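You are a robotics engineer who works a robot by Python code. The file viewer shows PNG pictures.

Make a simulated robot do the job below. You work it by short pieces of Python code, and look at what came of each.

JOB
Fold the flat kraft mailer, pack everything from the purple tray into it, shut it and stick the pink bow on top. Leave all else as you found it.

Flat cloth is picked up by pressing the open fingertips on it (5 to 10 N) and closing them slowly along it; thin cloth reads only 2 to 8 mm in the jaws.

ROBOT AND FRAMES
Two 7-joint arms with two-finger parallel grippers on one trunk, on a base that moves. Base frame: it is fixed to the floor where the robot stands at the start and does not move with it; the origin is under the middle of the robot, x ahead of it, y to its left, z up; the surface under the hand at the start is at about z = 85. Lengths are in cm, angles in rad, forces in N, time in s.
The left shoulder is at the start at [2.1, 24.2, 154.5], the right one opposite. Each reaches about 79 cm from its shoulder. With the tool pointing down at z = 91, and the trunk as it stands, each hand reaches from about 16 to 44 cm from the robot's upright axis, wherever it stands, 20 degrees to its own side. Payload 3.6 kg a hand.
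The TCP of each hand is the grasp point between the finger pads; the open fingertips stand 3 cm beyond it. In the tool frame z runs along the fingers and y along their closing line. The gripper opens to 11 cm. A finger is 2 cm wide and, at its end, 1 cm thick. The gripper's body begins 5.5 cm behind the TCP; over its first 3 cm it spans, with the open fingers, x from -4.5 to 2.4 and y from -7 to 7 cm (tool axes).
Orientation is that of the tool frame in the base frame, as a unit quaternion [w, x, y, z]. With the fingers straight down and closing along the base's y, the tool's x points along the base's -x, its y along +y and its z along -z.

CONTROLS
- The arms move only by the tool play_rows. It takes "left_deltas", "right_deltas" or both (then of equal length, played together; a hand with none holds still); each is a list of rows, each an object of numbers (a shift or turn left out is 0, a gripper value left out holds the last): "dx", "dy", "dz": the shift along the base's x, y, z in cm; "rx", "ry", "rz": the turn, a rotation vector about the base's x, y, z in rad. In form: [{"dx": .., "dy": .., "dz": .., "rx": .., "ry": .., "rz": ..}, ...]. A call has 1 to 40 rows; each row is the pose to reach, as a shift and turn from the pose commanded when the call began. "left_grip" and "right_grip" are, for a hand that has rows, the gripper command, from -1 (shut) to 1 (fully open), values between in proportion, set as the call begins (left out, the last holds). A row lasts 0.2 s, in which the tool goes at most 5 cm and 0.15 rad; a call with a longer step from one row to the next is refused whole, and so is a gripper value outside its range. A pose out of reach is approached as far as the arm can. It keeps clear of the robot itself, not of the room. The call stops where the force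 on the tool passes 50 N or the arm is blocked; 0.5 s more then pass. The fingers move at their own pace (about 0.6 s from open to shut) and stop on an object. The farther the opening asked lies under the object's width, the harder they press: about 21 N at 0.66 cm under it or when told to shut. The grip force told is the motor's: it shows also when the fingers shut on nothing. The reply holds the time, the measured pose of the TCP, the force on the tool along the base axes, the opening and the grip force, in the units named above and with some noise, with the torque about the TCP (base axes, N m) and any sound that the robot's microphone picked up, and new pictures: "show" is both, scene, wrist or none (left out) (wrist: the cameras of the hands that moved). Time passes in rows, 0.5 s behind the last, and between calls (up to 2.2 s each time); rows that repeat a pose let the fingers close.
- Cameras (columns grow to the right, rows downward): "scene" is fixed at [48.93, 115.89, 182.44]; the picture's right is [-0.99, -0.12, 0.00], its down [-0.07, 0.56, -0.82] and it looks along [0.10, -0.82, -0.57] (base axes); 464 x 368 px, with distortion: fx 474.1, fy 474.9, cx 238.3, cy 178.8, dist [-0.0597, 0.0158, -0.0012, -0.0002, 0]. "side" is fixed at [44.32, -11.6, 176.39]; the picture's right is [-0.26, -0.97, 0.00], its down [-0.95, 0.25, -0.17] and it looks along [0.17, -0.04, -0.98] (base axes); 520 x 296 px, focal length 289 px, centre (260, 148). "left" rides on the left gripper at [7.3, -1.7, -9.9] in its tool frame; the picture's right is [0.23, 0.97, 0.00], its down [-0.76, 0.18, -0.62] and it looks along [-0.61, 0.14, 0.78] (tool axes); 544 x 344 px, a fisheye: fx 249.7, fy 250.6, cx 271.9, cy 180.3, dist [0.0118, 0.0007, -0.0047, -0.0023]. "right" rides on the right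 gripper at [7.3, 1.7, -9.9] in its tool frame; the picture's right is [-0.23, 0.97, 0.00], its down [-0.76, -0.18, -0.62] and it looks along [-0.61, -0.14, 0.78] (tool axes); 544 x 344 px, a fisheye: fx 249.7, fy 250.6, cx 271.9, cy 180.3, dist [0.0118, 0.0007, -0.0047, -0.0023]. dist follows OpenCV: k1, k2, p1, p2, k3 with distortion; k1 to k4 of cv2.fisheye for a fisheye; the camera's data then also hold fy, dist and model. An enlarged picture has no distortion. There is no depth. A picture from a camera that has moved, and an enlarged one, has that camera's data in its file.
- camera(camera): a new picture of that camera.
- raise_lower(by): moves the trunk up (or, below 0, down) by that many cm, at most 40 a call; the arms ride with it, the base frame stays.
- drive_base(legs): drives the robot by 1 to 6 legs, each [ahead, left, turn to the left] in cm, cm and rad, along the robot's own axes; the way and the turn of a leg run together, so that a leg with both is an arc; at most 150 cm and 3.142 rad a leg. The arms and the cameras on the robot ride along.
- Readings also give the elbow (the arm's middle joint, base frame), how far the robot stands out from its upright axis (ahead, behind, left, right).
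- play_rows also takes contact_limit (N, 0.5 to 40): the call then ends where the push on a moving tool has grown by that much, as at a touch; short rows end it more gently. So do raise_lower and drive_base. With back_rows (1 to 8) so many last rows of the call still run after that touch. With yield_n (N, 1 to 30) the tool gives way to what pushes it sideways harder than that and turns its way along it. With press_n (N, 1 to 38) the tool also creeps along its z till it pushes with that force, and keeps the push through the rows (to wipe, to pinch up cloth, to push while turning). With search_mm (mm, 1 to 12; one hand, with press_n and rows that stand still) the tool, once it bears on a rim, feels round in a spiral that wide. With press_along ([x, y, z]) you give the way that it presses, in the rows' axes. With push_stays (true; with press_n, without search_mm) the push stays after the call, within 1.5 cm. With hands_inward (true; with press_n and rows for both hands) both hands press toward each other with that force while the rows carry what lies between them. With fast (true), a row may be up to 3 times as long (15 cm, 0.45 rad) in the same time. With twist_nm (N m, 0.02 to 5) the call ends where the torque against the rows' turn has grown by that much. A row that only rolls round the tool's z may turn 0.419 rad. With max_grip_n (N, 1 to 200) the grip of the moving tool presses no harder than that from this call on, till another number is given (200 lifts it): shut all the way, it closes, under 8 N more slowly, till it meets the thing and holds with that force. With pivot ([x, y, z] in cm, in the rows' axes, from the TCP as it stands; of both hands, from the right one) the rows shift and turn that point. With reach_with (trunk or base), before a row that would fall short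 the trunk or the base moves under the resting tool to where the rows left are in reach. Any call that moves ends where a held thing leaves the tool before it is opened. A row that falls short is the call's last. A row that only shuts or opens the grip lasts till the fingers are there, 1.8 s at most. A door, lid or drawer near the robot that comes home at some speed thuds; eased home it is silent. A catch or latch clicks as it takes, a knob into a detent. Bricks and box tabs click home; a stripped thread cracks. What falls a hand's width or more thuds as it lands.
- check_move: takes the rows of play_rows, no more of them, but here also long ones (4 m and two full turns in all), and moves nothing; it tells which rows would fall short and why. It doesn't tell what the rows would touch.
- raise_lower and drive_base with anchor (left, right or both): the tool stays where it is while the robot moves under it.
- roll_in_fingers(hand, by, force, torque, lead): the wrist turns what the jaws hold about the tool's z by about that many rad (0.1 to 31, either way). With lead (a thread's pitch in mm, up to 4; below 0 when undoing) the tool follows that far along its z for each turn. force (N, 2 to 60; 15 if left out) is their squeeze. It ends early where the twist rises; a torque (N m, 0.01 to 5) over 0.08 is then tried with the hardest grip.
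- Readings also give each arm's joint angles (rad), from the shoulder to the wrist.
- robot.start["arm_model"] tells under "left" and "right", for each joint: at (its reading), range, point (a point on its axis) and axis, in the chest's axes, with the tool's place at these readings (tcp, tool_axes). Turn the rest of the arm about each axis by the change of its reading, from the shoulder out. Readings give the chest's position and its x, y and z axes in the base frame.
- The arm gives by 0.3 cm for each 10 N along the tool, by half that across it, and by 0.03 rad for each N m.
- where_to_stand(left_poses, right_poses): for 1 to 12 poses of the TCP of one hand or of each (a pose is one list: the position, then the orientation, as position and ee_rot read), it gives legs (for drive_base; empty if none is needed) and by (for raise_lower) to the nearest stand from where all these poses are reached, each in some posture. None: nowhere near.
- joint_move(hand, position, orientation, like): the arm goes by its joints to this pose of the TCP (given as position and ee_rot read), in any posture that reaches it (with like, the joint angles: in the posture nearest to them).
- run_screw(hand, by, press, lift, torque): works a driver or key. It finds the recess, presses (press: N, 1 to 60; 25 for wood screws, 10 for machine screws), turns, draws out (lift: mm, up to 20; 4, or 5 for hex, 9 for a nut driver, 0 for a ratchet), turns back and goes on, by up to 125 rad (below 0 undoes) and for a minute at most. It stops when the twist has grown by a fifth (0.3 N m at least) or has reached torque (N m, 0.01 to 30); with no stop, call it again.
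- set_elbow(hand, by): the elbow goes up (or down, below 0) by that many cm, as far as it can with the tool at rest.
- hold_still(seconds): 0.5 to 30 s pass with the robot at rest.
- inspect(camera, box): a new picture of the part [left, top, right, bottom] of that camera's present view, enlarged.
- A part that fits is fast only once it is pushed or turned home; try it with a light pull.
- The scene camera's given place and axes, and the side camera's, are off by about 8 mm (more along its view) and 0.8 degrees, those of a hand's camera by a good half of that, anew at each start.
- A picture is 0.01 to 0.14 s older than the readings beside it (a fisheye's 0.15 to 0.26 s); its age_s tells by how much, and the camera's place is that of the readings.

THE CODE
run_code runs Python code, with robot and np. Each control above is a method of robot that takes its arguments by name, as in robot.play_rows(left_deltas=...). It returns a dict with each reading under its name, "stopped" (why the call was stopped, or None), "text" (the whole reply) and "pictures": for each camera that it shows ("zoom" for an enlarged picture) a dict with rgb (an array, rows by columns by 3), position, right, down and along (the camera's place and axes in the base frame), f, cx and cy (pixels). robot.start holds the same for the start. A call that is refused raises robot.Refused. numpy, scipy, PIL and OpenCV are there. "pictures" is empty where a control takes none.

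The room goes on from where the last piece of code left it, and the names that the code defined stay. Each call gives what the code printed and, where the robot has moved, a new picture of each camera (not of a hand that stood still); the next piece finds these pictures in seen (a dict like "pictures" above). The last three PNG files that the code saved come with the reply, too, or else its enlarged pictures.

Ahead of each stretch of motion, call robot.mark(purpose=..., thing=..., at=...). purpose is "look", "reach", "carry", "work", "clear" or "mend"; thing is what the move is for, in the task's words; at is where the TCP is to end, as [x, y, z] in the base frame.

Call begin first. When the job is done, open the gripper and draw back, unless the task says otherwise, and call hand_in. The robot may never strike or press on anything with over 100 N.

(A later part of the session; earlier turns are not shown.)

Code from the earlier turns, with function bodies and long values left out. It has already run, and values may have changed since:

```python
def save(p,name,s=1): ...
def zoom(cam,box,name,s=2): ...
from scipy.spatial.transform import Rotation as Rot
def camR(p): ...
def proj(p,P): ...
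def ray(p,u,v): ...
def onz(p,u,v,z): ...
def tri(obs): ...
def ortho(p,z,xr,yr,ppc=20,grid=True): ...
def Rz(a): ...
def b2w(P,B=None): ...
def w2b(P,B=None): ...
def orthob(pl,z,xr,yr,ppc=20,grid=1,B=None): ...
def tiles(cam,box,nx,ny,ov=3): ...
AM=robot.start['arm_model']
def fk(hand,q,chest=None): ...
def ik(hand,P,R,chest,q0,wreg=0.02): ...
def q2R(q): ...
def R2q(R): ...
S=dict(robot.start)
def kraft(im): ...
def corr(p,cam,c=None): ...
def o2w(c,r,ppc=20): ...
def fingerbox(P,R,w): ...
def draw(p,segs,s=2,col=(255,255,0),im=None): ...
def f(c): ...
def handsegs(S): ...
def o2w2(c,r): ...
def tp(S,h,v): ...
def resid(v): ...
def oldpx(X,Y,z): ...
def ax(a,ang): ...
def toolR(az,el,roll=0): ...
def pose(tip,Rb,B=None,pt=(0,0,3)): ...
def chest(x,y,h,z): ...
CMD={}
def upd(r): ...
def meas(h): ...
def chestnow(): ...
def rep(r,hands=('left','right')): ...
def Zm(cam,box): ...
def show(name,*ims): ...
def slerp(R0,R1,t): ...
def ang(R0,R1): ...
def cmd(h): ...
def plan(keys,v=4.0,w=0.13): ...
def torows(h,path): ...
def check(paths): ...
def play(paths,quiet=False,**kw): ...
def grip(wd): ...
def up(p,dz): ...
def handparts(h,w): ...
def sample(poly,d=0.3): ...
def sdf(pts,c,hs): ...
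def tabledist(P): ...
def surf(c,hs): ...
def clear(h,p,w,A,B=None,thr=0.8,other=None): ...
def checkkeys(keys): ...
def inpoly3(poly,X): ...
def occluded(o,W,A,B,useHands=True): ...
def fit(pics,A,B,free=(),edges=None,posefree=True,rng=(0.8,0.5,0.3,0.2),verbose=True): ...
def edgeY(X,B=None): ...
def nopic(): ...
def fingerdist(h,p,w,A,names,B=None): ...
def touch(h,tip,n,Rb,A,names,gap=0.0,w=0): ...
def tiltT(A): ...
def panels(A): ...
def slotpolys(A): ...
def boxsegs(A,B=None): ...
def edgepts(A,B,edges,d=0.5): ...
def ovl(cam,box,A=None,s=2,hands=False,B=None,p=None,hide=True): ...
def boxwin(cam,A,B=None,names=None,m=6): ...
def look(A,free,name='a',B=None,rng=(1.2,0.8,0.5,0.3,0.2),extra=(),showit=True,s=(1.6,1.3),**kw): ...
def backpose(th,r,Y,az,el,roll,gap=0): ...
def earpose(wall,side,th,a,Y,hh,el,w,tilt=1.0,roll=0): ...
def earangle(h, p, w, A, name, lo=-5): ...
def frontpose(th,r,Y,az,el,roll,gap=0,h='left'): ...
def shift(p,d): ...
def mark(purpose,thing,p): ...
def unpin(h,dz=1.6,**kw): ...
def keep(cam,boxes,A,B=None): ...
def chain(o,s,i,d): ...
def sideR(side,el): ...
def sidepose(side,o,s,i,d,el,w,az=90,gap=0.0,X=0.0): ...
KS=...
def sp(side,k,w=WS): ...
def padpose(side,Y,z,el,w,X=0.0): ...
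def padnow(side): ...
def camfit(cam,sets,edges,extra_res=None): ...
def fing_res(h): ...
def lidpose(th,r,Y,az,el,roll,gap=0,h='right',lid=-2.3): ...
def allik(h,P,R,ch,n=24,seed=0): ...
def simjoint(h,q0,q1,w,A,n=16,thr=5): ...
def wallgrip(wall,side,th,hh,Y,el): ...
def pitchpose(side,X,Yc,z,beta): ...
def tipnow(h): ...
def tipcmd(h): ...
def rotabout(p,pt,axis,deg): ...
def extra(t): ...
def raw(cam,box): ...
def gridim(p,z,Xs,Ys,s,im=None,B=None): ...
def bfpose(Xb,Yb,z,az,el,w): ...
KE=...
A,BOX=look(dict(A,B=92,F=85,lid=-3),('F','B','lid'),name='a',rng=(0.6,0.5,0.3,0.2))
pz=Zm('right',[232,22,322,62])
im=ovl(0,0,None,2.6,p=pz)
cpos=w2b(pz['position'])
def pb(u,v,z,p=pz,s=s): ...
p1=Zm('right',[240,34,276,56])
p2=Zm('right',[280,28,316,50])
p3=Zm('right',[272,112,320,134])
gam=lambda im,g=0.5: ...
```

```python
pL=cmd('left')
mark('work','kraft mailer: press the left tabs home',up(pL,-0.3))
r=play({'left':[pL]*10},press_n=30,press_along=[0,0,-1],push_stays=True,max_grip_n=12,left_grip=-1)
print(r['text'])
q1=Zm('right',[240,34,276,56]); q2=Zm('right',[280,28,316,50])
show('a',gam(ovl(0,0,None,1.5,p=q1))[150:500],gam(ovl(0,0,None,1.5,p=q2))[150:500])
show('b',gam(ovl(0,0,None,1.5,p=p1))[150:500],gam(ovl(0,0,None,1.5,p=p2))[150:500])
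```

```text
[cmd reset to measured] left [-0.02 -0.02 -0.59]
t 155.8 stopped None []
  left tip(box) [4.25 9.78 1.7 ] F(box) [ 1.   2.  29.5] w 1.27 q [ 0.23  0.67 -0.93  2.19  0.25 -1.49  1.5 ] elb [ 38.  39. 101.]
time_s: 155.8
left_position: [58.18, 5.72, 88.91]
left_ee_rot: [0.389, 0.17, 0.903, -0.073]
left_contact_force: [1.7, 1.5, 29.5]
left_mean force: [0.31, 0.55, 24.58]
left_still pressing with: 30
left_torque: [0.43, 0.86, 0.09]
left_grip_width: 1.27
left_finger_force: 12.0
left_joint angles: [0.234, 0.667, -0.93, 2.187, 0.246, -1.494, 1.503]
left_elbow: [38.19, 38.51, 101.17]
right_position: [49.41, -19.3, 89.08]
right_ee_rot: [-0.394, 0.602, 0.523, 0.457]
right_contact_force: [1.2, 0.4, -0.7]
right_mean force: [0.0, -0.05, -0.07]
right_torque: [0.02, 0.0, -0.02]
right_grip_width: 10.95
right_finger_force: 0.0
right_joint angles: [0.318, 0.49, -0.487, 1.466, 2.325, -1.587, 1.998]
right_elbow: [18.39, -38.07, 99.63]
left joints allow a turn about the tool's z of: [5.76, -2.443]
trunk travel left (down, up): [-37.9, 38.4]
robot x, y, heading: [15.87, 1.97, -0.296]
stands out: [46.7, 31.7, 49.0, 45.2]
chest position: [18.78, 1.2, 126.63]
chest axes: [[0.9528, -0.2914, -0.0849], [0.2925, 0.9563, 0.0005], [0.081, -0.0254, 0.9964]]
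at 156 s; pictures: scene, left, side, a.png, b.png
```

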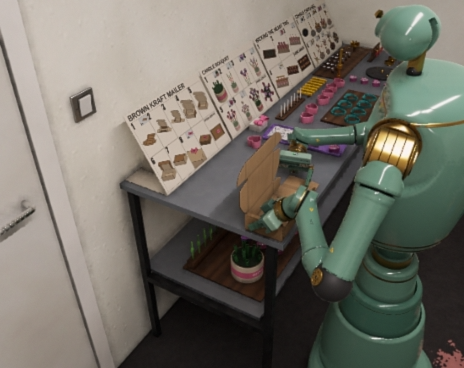

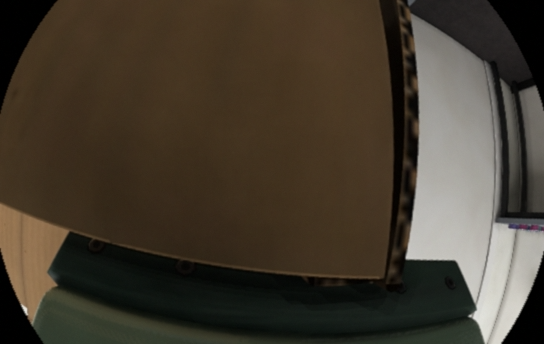

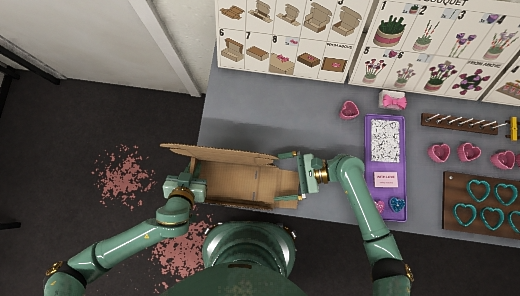

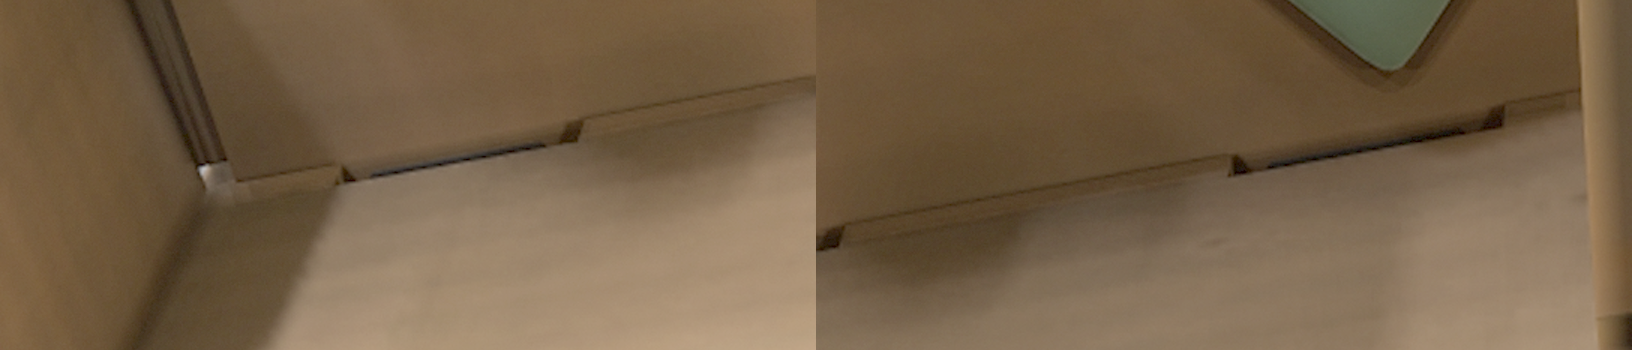

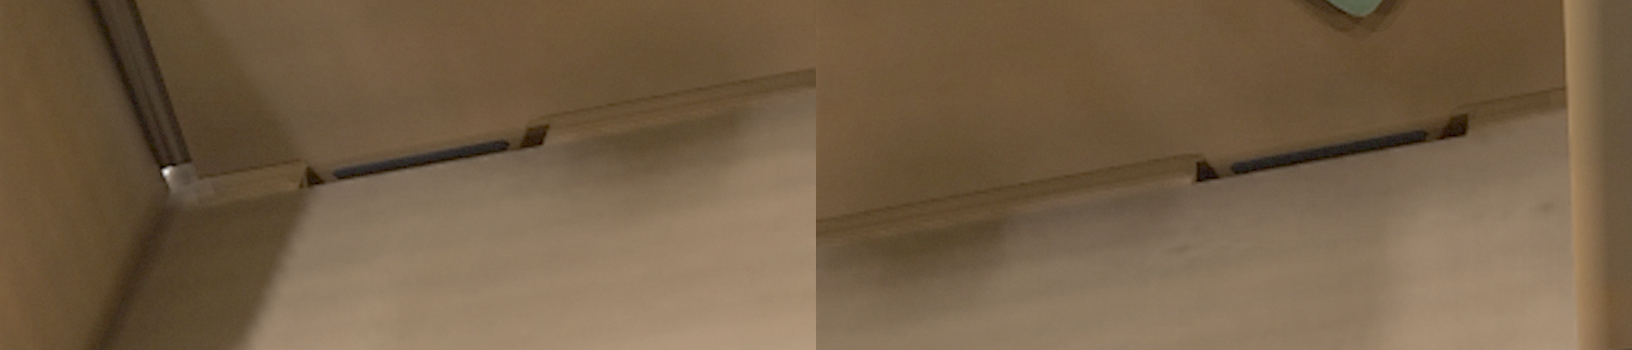

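```python
SND=[]
def listen(name,r):
    for l in r['text'].split('\n'):
        if any(w in l.lower() for w in('sound','click','thud','hear','crack','microphone')):
            SND.append((name,r.get('time_s'),l)); print('   >>> SOUND',name,r.get('time_s'),l)
    return r
class RW:
    def __init__(s,r): s._r=r
    def __getattr__(s,n):
        f=getattr(s._r,n)
        if n in('play_rows','inspect','camera','hold_still','drive_base','raise_lower','joint_move','set_elbow','check_move'): return lambda *a,**k: listen(n,f(*a,**k))
        return f
if not isinstance(robot,RW) and type(robot).__name__!='RW': robot0=robot
robot=RW(robot0)
A,BOX=look(A,('F','B','lid'),showit=False,rng=(0.6,0.5,0.3,0.2))
for k in KE[2:]:
    p=bfpose(*k,11); eb=earangle('right',p,11,A,'eBR'); print(k,eb,clear('right',p,11,dict(A,eBR=(eb or 0)+2),thr=1.0))
ps=[bfpose(*k,11) for k in KE[2:]]
mark('work','kraft mailer: fold the right ears in',ps[-1])
r=play(plan({'right':ps},v=1.2,w=0.08))
A,BOX=look(dict(A,eBR=56),('F','B','lid','eBR','eFR'),name='a',rng=(0.6,0.5,0.3,0.2))
```

```text
fit o [52.73 -2.61 85.15] yaw -21.29 {'F': np.float64(83.7), 'B': np.float64(91.7), 'lid': np.float64(-2.6)} n [280, 221] med 0.041
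(6.0, -13.2, 3.0, 109, 16.5) 4.0 tip/eBR 0.13 fin/eBR 0.97
(4.0, -13.0, 3.0, 111, 16.5) 34.0 tip/eBR 0.06
(3.0, -12.5, 3.0, 108, 16.5) 50.0 tip/eBR 0.12 tip/eFR 0.95
(3.0, -12.1, 3.0, 98, 16.5) 54.0 tip/eBR 0.09 aux/iR 0.90 tip/eFR 0.95 fin/eFR 0.96
(3.2, -11.9, 3.0, 91, 16.5) 54.0 tip/eBR 0.06 aux/iR 0.88 fin/eFR 1.00
t 159.0 stopped None []
  right tip(box) [ -2.28 -12.05   3.15] F(box) [ 0.4 -1.6 -0.2] w 10.95 q [ 0.01  0.48 -0.38  1.8   2.03 -1.29  2.04] elb [ 10. -36.  98.]
fit o [52.72 -2.56 85.15] yaw -21.49 {'F': np.float64(82.4), 'B': np.float64(91.8), 'lid': np.float64(-2.7), 'eBR': np.float64(51.8), 'eFR': np.float64(-0.1)} n [280, 182] med 0.040
at 159 s; pictures: scene, right, side, a.png
```

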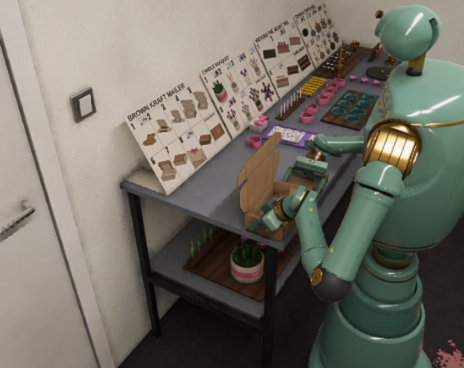

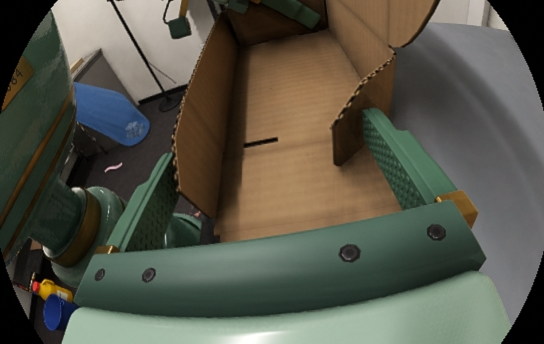

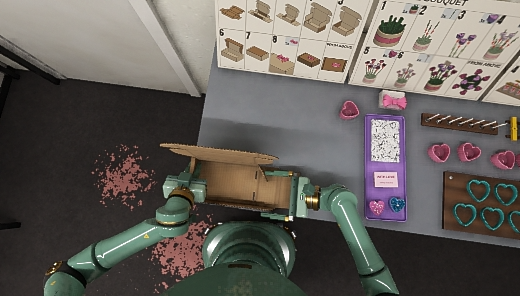

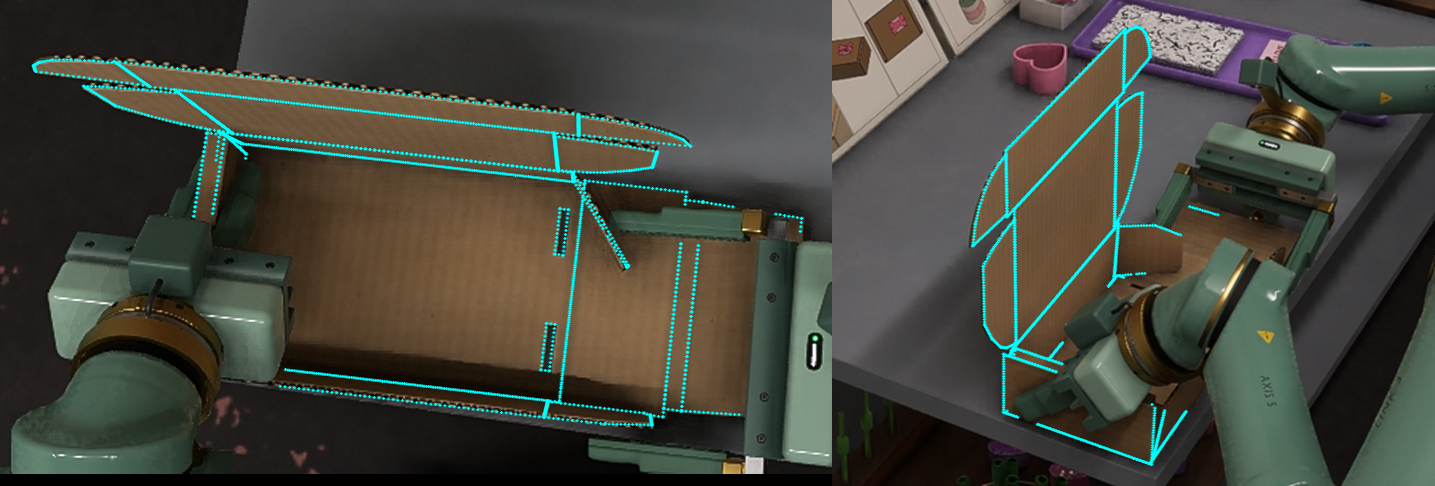

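```python
Rr=toolR(90,16.5,0)
for Y in (-11.4,-9.6,-7,-5.2,-4.8):
    p=pose((-0.25,Y,3.05),Rr); w=4.1
    eb=earangle('right',p,w,A,'eBR'); ef=earangle('right',p,w,A,'eFR')
    print(Y,eb,ef,clear('right',p,w,dict(A,eBR=(eb or 0)+2,eFR=(ef or 0)+2),thr=0.8))
pe=pose((-0.25,-4.8,3.05),Rr)
mark('work','kraft mailer: fold the right ears in',pe)
r=play(plan({'right':[pose((-0.45,-11.5,3.05),Rr)]},v=1.0),right_grip=grip(8.0),max_grip_n=200)
r=play(plan({'right':[pose((-0.25,-11.2,3.05),Rr),pose((-0.25,-10.7,3.05),Rr),pose((-0.25,-7.5,3.05),Rr),pe]},v=[1,1,1.1,0.9]),right_grip=grip(4.1))
A,BOX=look(dict(A,eBR=146,eFR=146),('F','B','lid','eBR','eFR'),name='a',rng=(0.6,0.5,0.3,0.2))
```

```text
-11.4 70.0 70.0 tip/eBR 0.09 tip/eFR 0.11
-9.6 96.0 96.0 tip/eFR 0.13 tip/eBR 0.14
-7 132.0 130.0 tip/eFR 0.06 tip/eBR 0.13
-5.2 146.0 144.0 tip/eFR 0.06 tip/eBR 0.19 fin/eBR 0.78
-4.8 146.0 146.0 tip/eFR 0.08 tip/eBR 0.10 fin/eBR 0.58 fin/eFR 0.76 body/wR 0.80
t 159.9 stopped None []
  right tip(box) [ -0.51 -11.49   3.05] F(box) [-1.7 -0.4  0.2] w 8.05 q [ 0.06  0.46 -0.39  1.76  2.02 -1.28  2.06] elb [ 12. -36.  98.]
t 161.9 stopped None []
  right tip(box) [-0.26 -4.85  3.17] F(box) [ 0.3 -0.1 -0.7] w 4.1 q [ 0.12  0.32 -0.48  1.72  1.84 -1.2   2.12] elb [ 15. -32.  97.]
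fit o [52.77 -2.4  85.15] yaw -21.39 {'F': np.float64(79.2), 'B': np.float64(92.0), 'lid': np.float64(-2.9), 'eBR': np.float64(150.4), 'eFR': np.float64(140.7)} n [251, 180] med 0.042
at 162 s; pictures: scene, right, side, a.png
```

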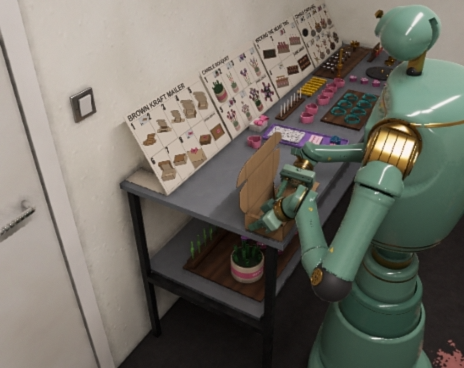

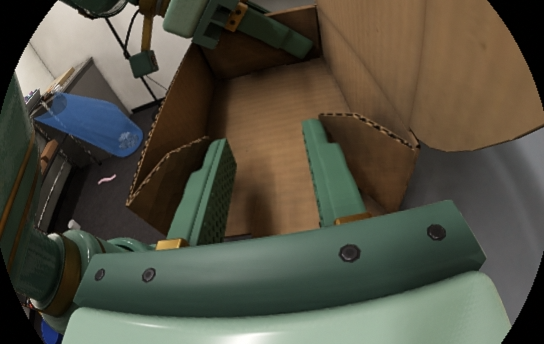

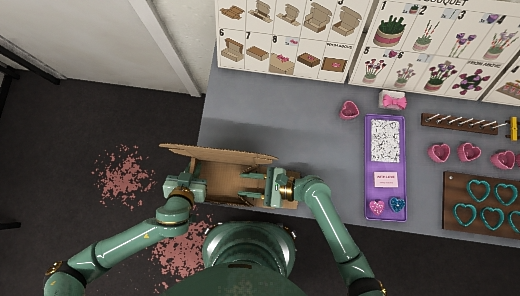

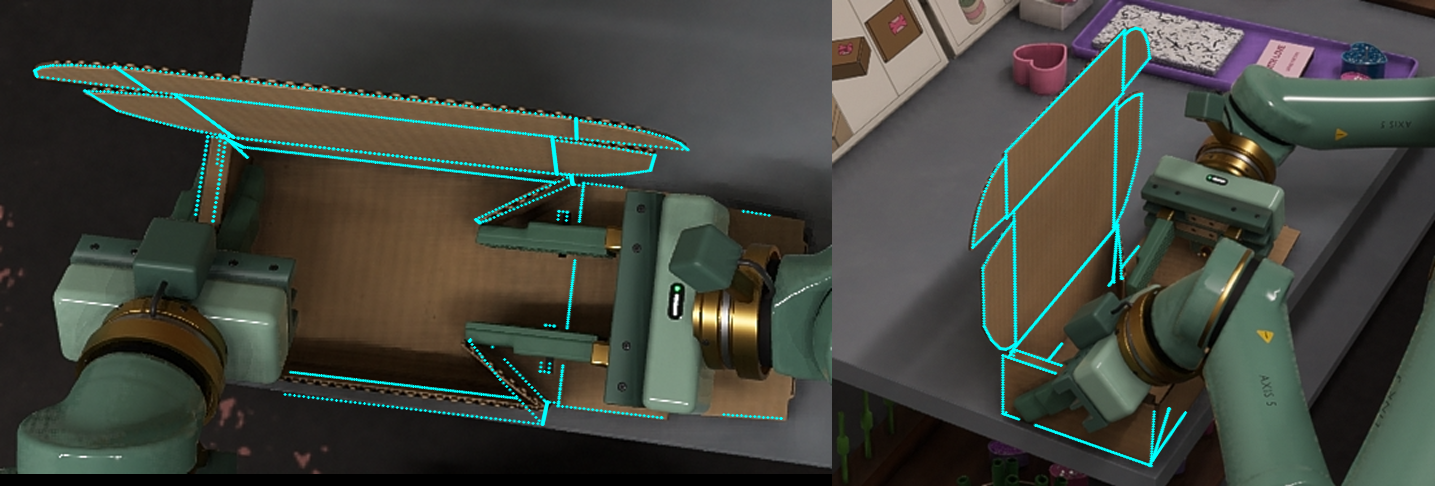

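```python
A.update(F=86,eBR=80,eFR=80)
W=[pose((-0.25,-11.5,3.9),toolR(90,17.5,0)),pose((0,-17.5,5.0),toolR(90,19,-45)),pose((0,-23.9,4.0),toolR(90,19,-90))]
pW=plan({'right':W},v=2.2,w=0.14); check(pW); print(len(pW['right']))
for p in pW['right'][2::2]: print(clear('right',p,4.1,A,thr=1.0))
ch=chestnow(); q=np.array(S['right_joint angles'])
for p in W+[sp(-1,(k[0],k[1],k[2],k[3],k[4],90)) for k in KS[4:]]+[padpose(-1,8.95,1.4,90,1.4),pitchpose(-1,3.9,9.66,2.3,47)]:
    q,e=ik('right',*p,ch,q); print(w2b(p[0]+3*p[1][:,2]).round(1),q.round(2),round(e,2))
print(np.array(AM['right']['range']).round(2).tolist())
```

```text
every row is in reach
15
tip/eBR 0.80 tip/eFR 0.81




tip/iR 0.95

[ -0.3 -11.5   3.9] [ 0.07  0.47 -0.4   1.79  1.99 -1.27  2.11] 0.0
[  0.  -17.5   5. ] [ 0.    0.49 -0.19  1.82  2.1  -1.48  1.38] 0.0
[  0.  -23.9   4. ] [-0.04  0.46  0.03  1.72  2.24 -1.76  0.6 ] 0.0
[  0.  -18.4   5.4] [-0.02  0.38 -0.06  1.86  2.04 -1.69  0.74] 0.0
[ -0. -16.   7.] [ 0.01  0.37 -0.11  1.95  1.94 -1.68  0.87] 0.0
[ -0.  -13.3   7.8] [ 0.06  0.34 -0.18  2.01  1.82 -1.68  0.98] 0.0
[ -0. -11.   8.] [ 0.11  0.31 -0.27  2.05  1.7  -1.71  1.12] 0.0
[-0.  -9.3  7.6] [ 0.18  0.29 -0.37  2.07  1.58 -1.78  1.28] 0.0
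[ 0.  -8.4  6.8] [ 0.25  0.27 -0.47  2.07  1.5  -1.88  1.43] 0.0
[-0.  -8.1  5.8] [ 0.33  0.26 -0.58  2.05  1.45 -2.01  1.61] 0.0
[-0.  -8.2  4.7] [ 0.43  0.23 -0.7   2.01  1.45 -2.18  1.79] 0.0
[ 0.  -8.7  3.9] [ 0.52  0.21 -0.82  1.95  1.51 -2.35  2.  ] 0.0
[-0.  -9.6  1.4] [ 0.61  0.18 -0.98  1.82  1.58 -2.53  2.19] 0.0
[ 3.9 -9.7  2.3] [ 0.7   0.32 -1.53  1.99  0.55 -2.14  2.3 ] 0.0
[[-1.15, 2.97], [-0.4, 2.57], [-2.57, 2.57], [0.03, 2.51], [-2.86, 2.86], [-2.86, 2.86], [-3.0, 3.0]]
at 162 s; pictures: scene, side
```

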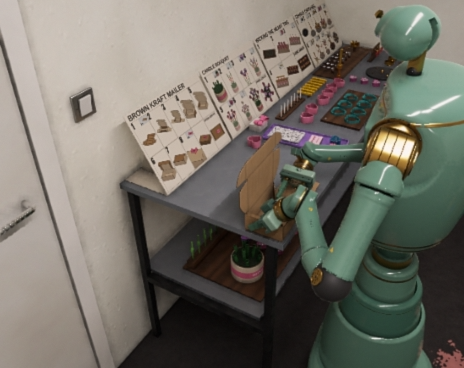

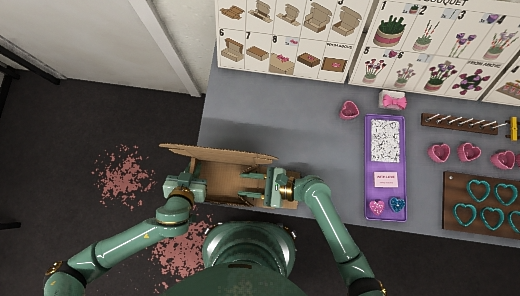

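```python
r=upd(robot.hold_still(seconds=2.2))
mark('reach','kraft mailer: right side wall',W[-1])
r=play(plan({'right':W},v=2.2,w=0.14))
A,BOX=look(dict(A,eBR=80,eFR=80),('F','B','lid','eBR','eFR'),name='a',rng=(0.8,0.5,0.3,0.2))
show('b',ovl('right',[100,0,460,300],A,1.5))
```

```text
t 167.8 stopped None []
  right tip(box) [  0.04 -23.89   3.9 ] F(box) [ 0.3  0.3 -0.4] w 4.15 q [-0.04  0.48  0.    1.73  2.24 -1.72  0.58] elb [  9. -36.  99.]
fit o [52.67 -2.56 85.15] yaw -21.57 {'F': np.float64(89.4), 'B': np.float64(91.4), 'lid': np.float64(-2.5), 'eBR': np.float64(79.5), 'eFR': np.float64(82.7)} n [314, 190] med 0.038
at 168 s; pictures: scene, right, side, a.png, b.png
```

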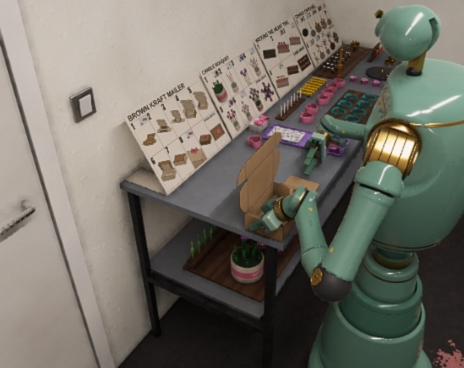

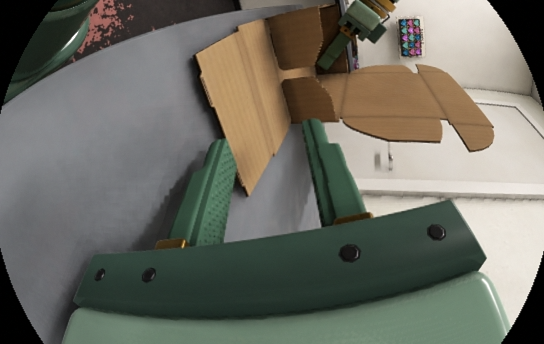

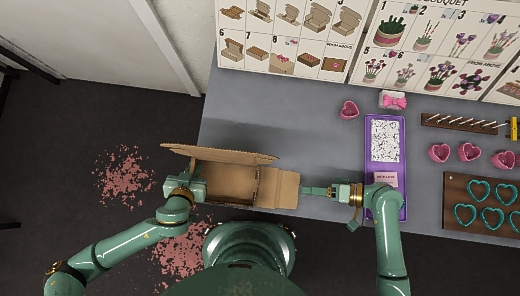

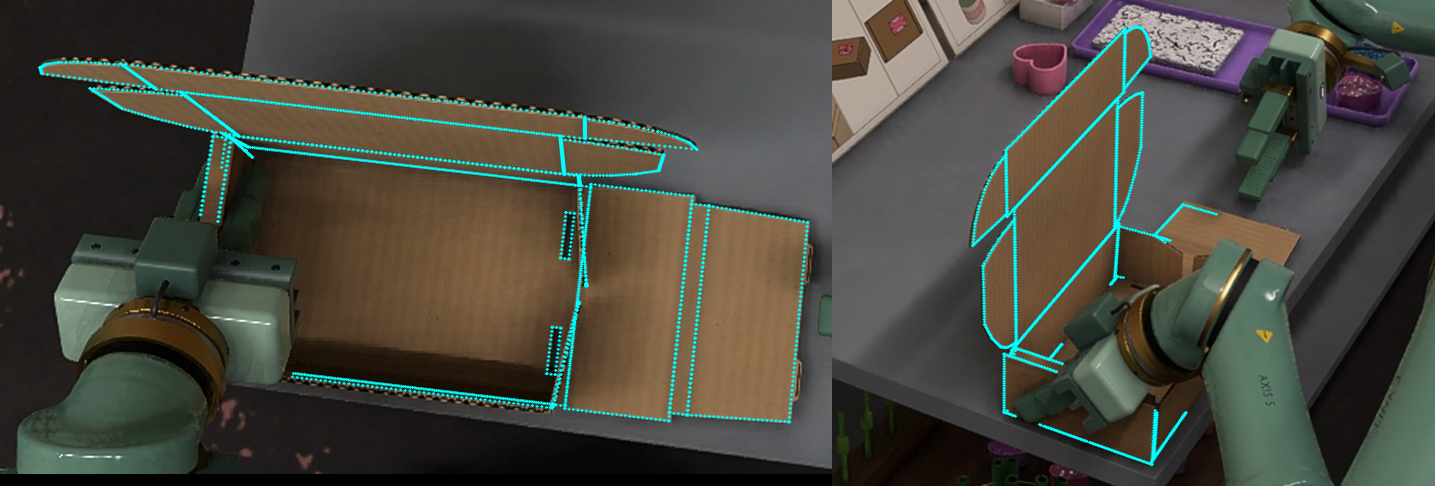

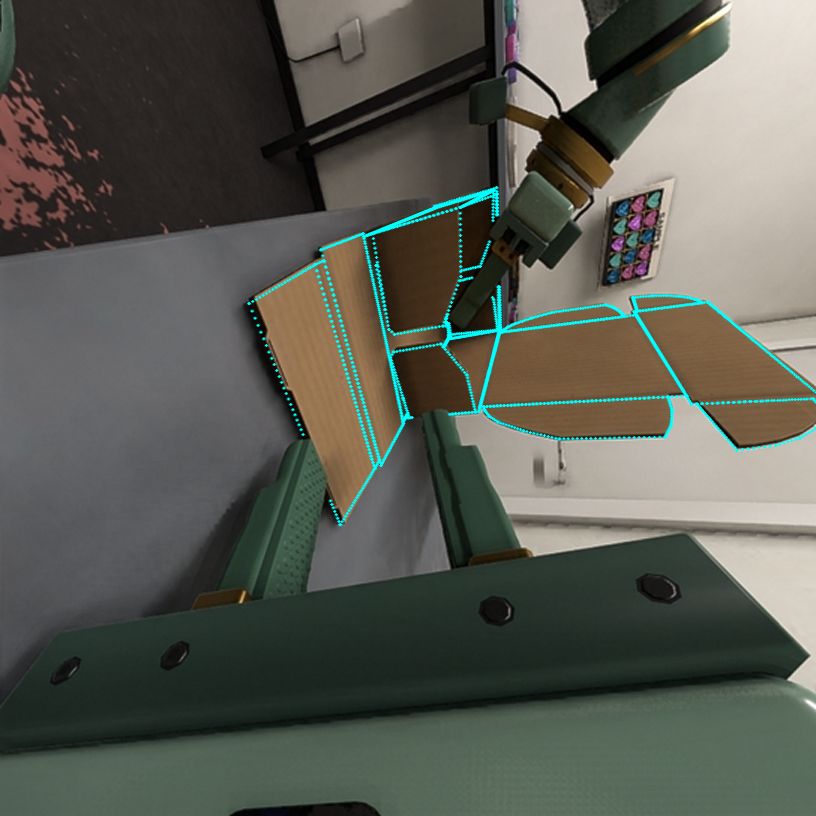

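```python
def tiltpose(p,deg,lift=0.0):
    Rw=Rot.from_rotvec(Rz(BOX['yaw'])@np.array([1.,0,0])*np.radians(-deg)).as_matrix(); c=b2w((0,10.3,0))
    return (c+Rw@(p[0]-c)+[0,0,lift],Rw@p[1])
L0=meas('left'); CMD['left']=L0; print(tipnow('left'))
pl=[tiltpose(L0,0,1.1)]+[tiltpose(L0,d,1.45) for d in (2,5.5,9,12.5,15.5)]
check({'left':pl})
mark('work','kraft mailer: tip it up to get under the right side wall',tiltpose(L0,15.5,0.2))
r=play({'left':pl},left_grip=-1,max_grip_n=200); CMD['left']=meas('left')
print('left vs ideal',(meas('left')[0]-tiltpose(L0,15.5,0)[0]).round(2),np.degrees(Rot.from_matrix(meas('left')[1]@tiltpose(L0,15.5,0)[1].T).as_rotvec()@Rz(BOX['yaw'])).round(1))
BOX0=dict(BOX)
At=dict(A,tx=-15,tz=10.3*np.sin(np.radians(15))+0.2)
At,Bt=look(At,('tx','tz','ty'),name='a',B={'o':b2w((0,0.35,0)),'yaw':BOX['yaw']},extra=[Zm('right',[150,0,450,250])])
show('b',ovl('right',[100,0,460,300],At,1.5,B=Bt))
```

```text
[4.346 9.629 1.494]
every row is in reach
t 169.3 stopped None []
  left tip(box) [ 4.33 10.1   2.21] F(box) [-0.2  0.2 -0.1] w 1.24 q [ 0.19  0.8  -0.86  2.21  0.27 -1.15  1.56] elb [ 38.  42. 103.]
left vs ideal [-0.04  0.05  0.56] [ 0.1 -0.9  0.4]
fit o [53.04 -2.35 85.15] yaw -21.03 {'tx': np.float64(-13.9), 'tz': np.float64(3.0), 'ty': np.float64(-1.8)} n [299, 231, 201] med 0.052
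at 169 s; pictures: scene, left, side, a.png, b.png
```

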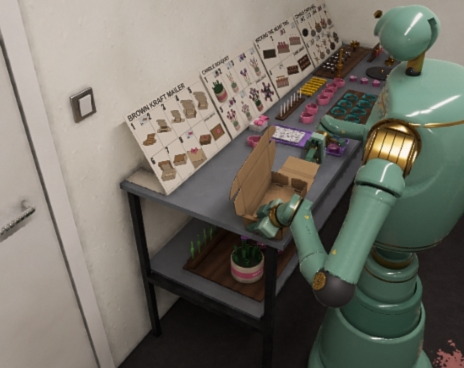

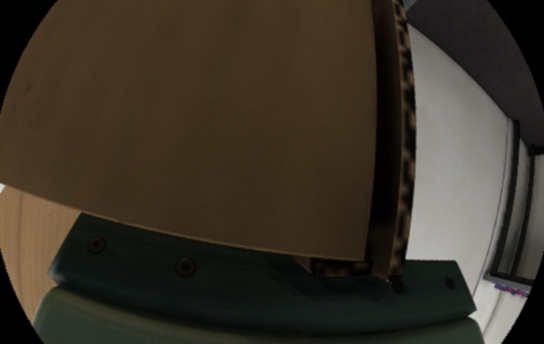

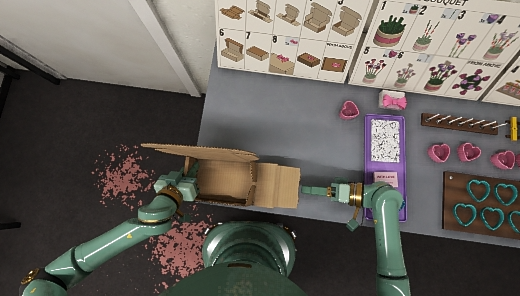

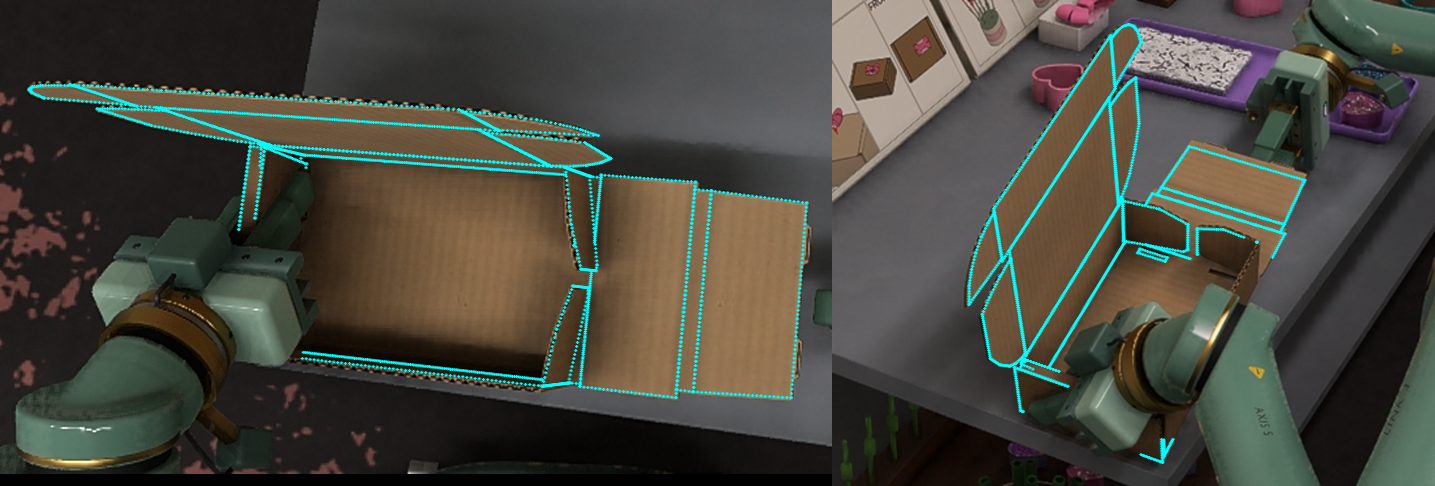

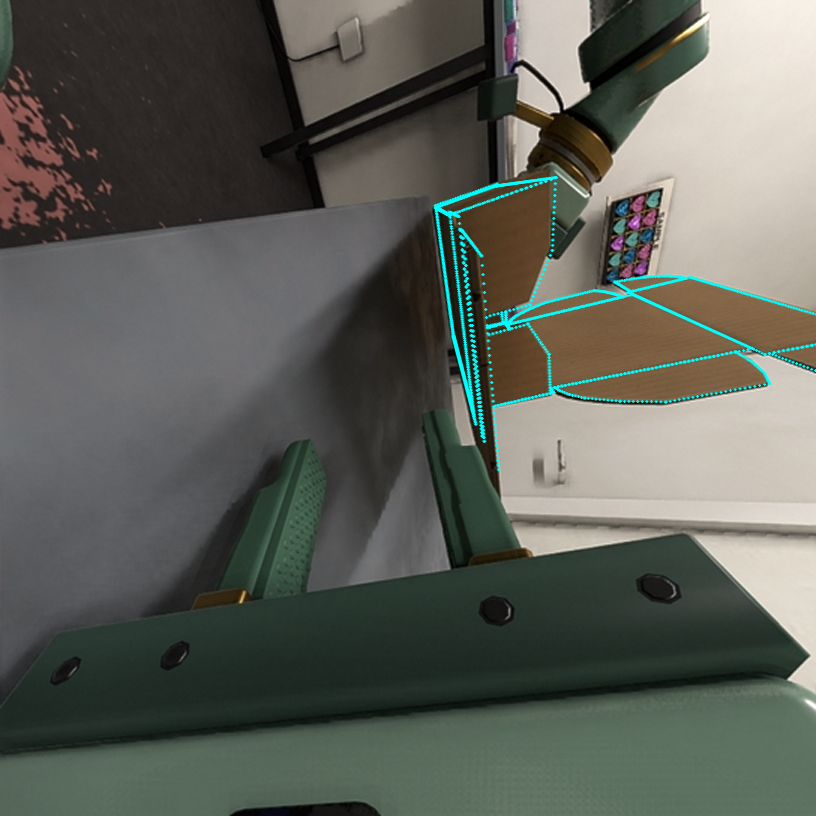

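```python
keysT=[(13.9,-6,19,3.6,15.5),(11,3,19,3.7,11.5),(7.5,16,19.5,3.8,6),(4,30,20,3.9,1.5),(1.5,43,21,4.0,-1.8),(0,56,22,4.1,-3.2)]
Lr=tiltpose(meas('left'),-15.5)   # level again, still lifted
Lr=(Lr[0]-[0,0,0.42],Lr[1]); print('rest tip',w2b(Lr[0]+3*Lr[1][:,2]).round(2))
kr=[];kl=[]
for i,(t,o,el,d,tl) in enumerate(keysT):
    lift=0.42*(1-i/5)
    p=tiltpose(sp(-1,(o,0,0,d,el-t,90),4.1),t,lift); kr.append(p); kl.append(tiltpose(Lr,tl,lift))
    At_=dict(A,oR=max(o,0),tx=-t,tz=10.3*np.sin(np.radians(t))+lift); Bt_={'o':b2w((0,10.3*(1-np.cos(np.radians(t))),0)),'yaw':BOX['yaw']}
    print(w2b(p[0]+3*p[1][:,2]).round(2),clear('right',p,4.1,At_,Bt_,thr=1.0))
pp=plan({'right':kr,'left':kl},v=1.6,w=0.06); print(len(pp['right'])); check(pp)
```

```text
rest tip [4.33 9.52 1.66]
[ -0.   -20.77   2.91] tip/TABLE 0.02 fin/TABLE 0.24 body/TABLE 0.29
[ -0.   -21.04   3.21] fin/iR 0.00 tip/TABLE 0.33 tip/iR 0.50 fin/TABLE 0.54 body/TABLE 0.59
[  0.   -20.81   4.32] tip/iR -0.01 fin/iR 0.22
[  0.   -20.27   4.87] tip/iR 0.00 fin/iR 0.55
[ -0.   -19.31   5.65] tip/iR 0.03 fin/iR 0.89
[  0.   -17.79   6.73] tip/iR 0.04
11
every row is in reach
at 169 s; pictures: scene, side
```

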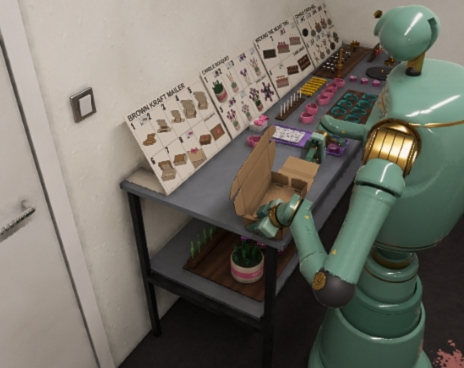

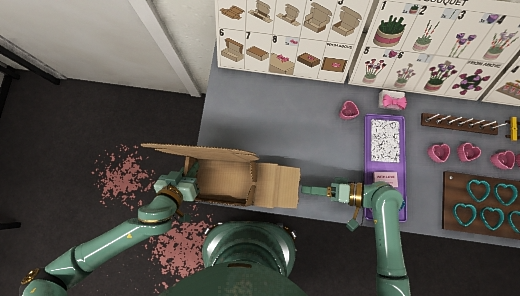

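```python
kr[0]=pose((0,-21.3,3.9),sideR(-1,19)); kr[1]=pose((0,-21.05,4.05),sideR(-1,19)); kr[2]=up(kr[2],0.1)
for p in kr[:2]: print(clear('right',p,4.1,At,Bt,thr=1.2))
pp=plan({'right':kr,'left':kl},v=1.4,w=0.06)
mark('work','kraft mailer: roll the right side wall up',kr[-1])
r=play(pp)
A2,B2=look(dict(A,oR=54,tx=-1,tz=0.3),('tx','tz','ty','oR','sR','iR','eBR','eFR'),name='a',B=BOX0,extra=[Zm('right',[150,0,450,250])])
show('b',ovl('right',[100,0,460,300],A2,1.5,B=B2))
```

```text
fin/iR 0.65 tip/TABLE 1.02 tip/iR 1.08
fin/iR 0.37 tip/iR 0.85 tip/TABLE 1.17
t 172.7 stopped None []
  right tip(box) [  0.13 -17.79   6.76] F(box) [ 0.  -0.9 -1.1] w 4.13 q [-0.02  0.43 -0.09  1.92  2.04 -1.63  0.77] elb [ 10. -35.  98.]
  left tip(box) [4.42 9.41 1.72] F(box) [-0.8 -0.7  8. ] w 1.25 q [ 0.24  0.63 -0.94  2.18  0.25 -1.56  1.48] elb [ 38.  38. 100.]
fit o [52.71 -2.9  85.15] yaw -21.32 {'tx': np.float64(-1.8), 'tz': np.float64(0.5), 'ty': np.float64(-1.2), 'oR': np.float64(48.5), 'sR': np.float64(14.7), 'iR': np.float64(-3.6), 'eBR': np.float64(82.8), 'eFR': np.float64(85.4)} n [313, 219, 195] med 0.036
at 173 s; pictures: scene, right, left, side, a.png, b.png
```

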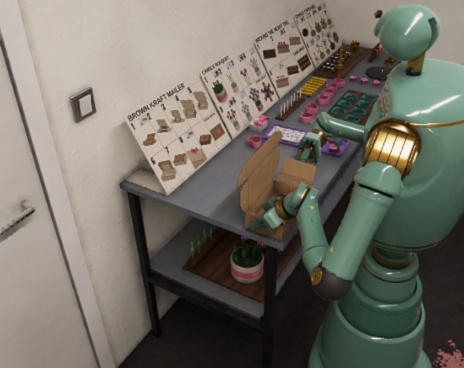

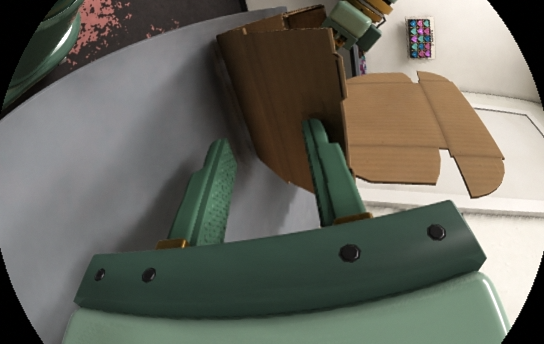

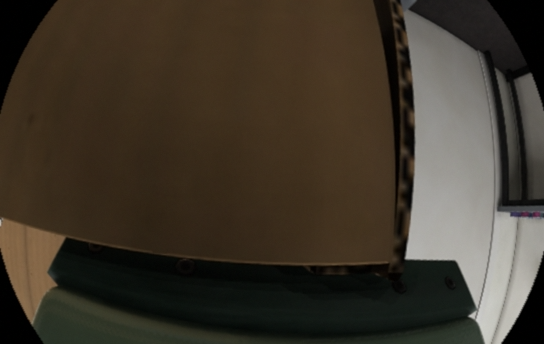

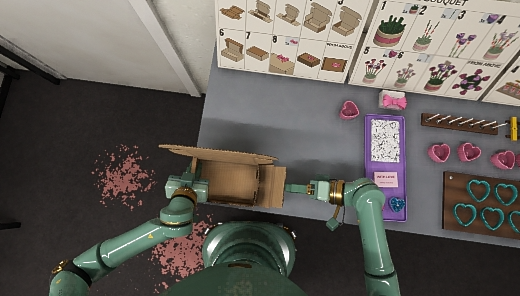

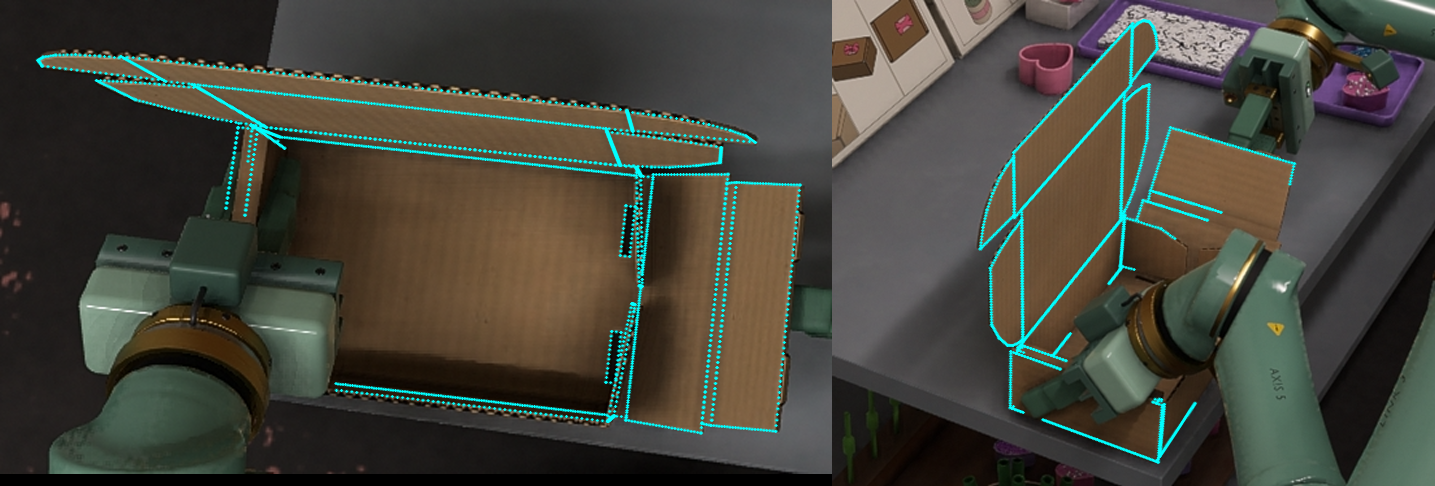

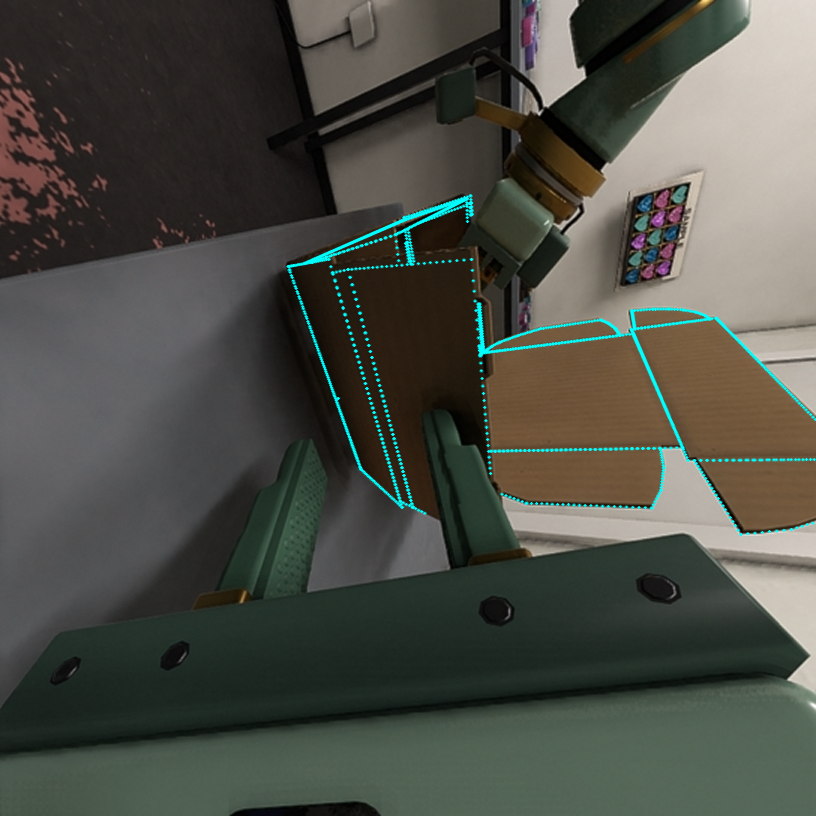

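```python
BOX=B2; A=dict(A,eBR=83,eFR=85)
KR=[(k[0],k[1],k[2],k[3],k[4],90) for k in KS]
ks=KR[5:9]
ps=[up(sp(-1,k),0.3) for k in ks]
for k,p in zip(ks,ps): print(k,clear('right',p,6.6,dict(A,oR=k[0],sR=k[1],iR=k[2],eBR=90,eFR=90),thr=1.2))
mark('work','kraft mailer: roll the right side wall up',ps[-1])
r=play(plan({'right':ps},v=1.1,w=0.07),right_grip=grip(6.6))
A2,B2=look(dict(A,oR=92,sR=25,iR=5,eBR=90,eFR=90,tx=-1,tz=0.3),('tx','tz','ty','oR','sR','iR'),name='a',extra=[Zm('right',[150,0,450,250])])
show('b',ovl('right',[100,0,460,300],A2,1.5,B=B2))
```

```text
(70, 0, 0, 4.0, 25, 90) tip/iR -0.06
(84, 2, 0, 3.9, 28, 90) tip/iR 0.02
(93, 8, 2, 3.9, 33, 90) tip/iR 0.06
(95, 25, 3, 3.9, 40, 90) tip/iR 0.09
t 175.1 stopped None []
  right tip(box) [-0.01 -9.32  7.93] F(box) [ 1.2 -1.5 -0.7] w 6.58 q [ 0.2   0.35 -0.4   2.08  1.6  -1.71  1.28] elb [ 17. -34.  98.]
fit o [52.69 -2.84 85.15] yaw -21.25 {'tx': np.float64(-0.8), 'tz': np.float64(0.3), 'ty': np.float64(-1.0), 'oR': np.float64(102.1), 'sR': np.float64(-33.1), 'iR': np.float64(53.8)} n [254, 192, 122] med 0.050
at 175 s; pictures: scene, right, side, a.png, b.png
```

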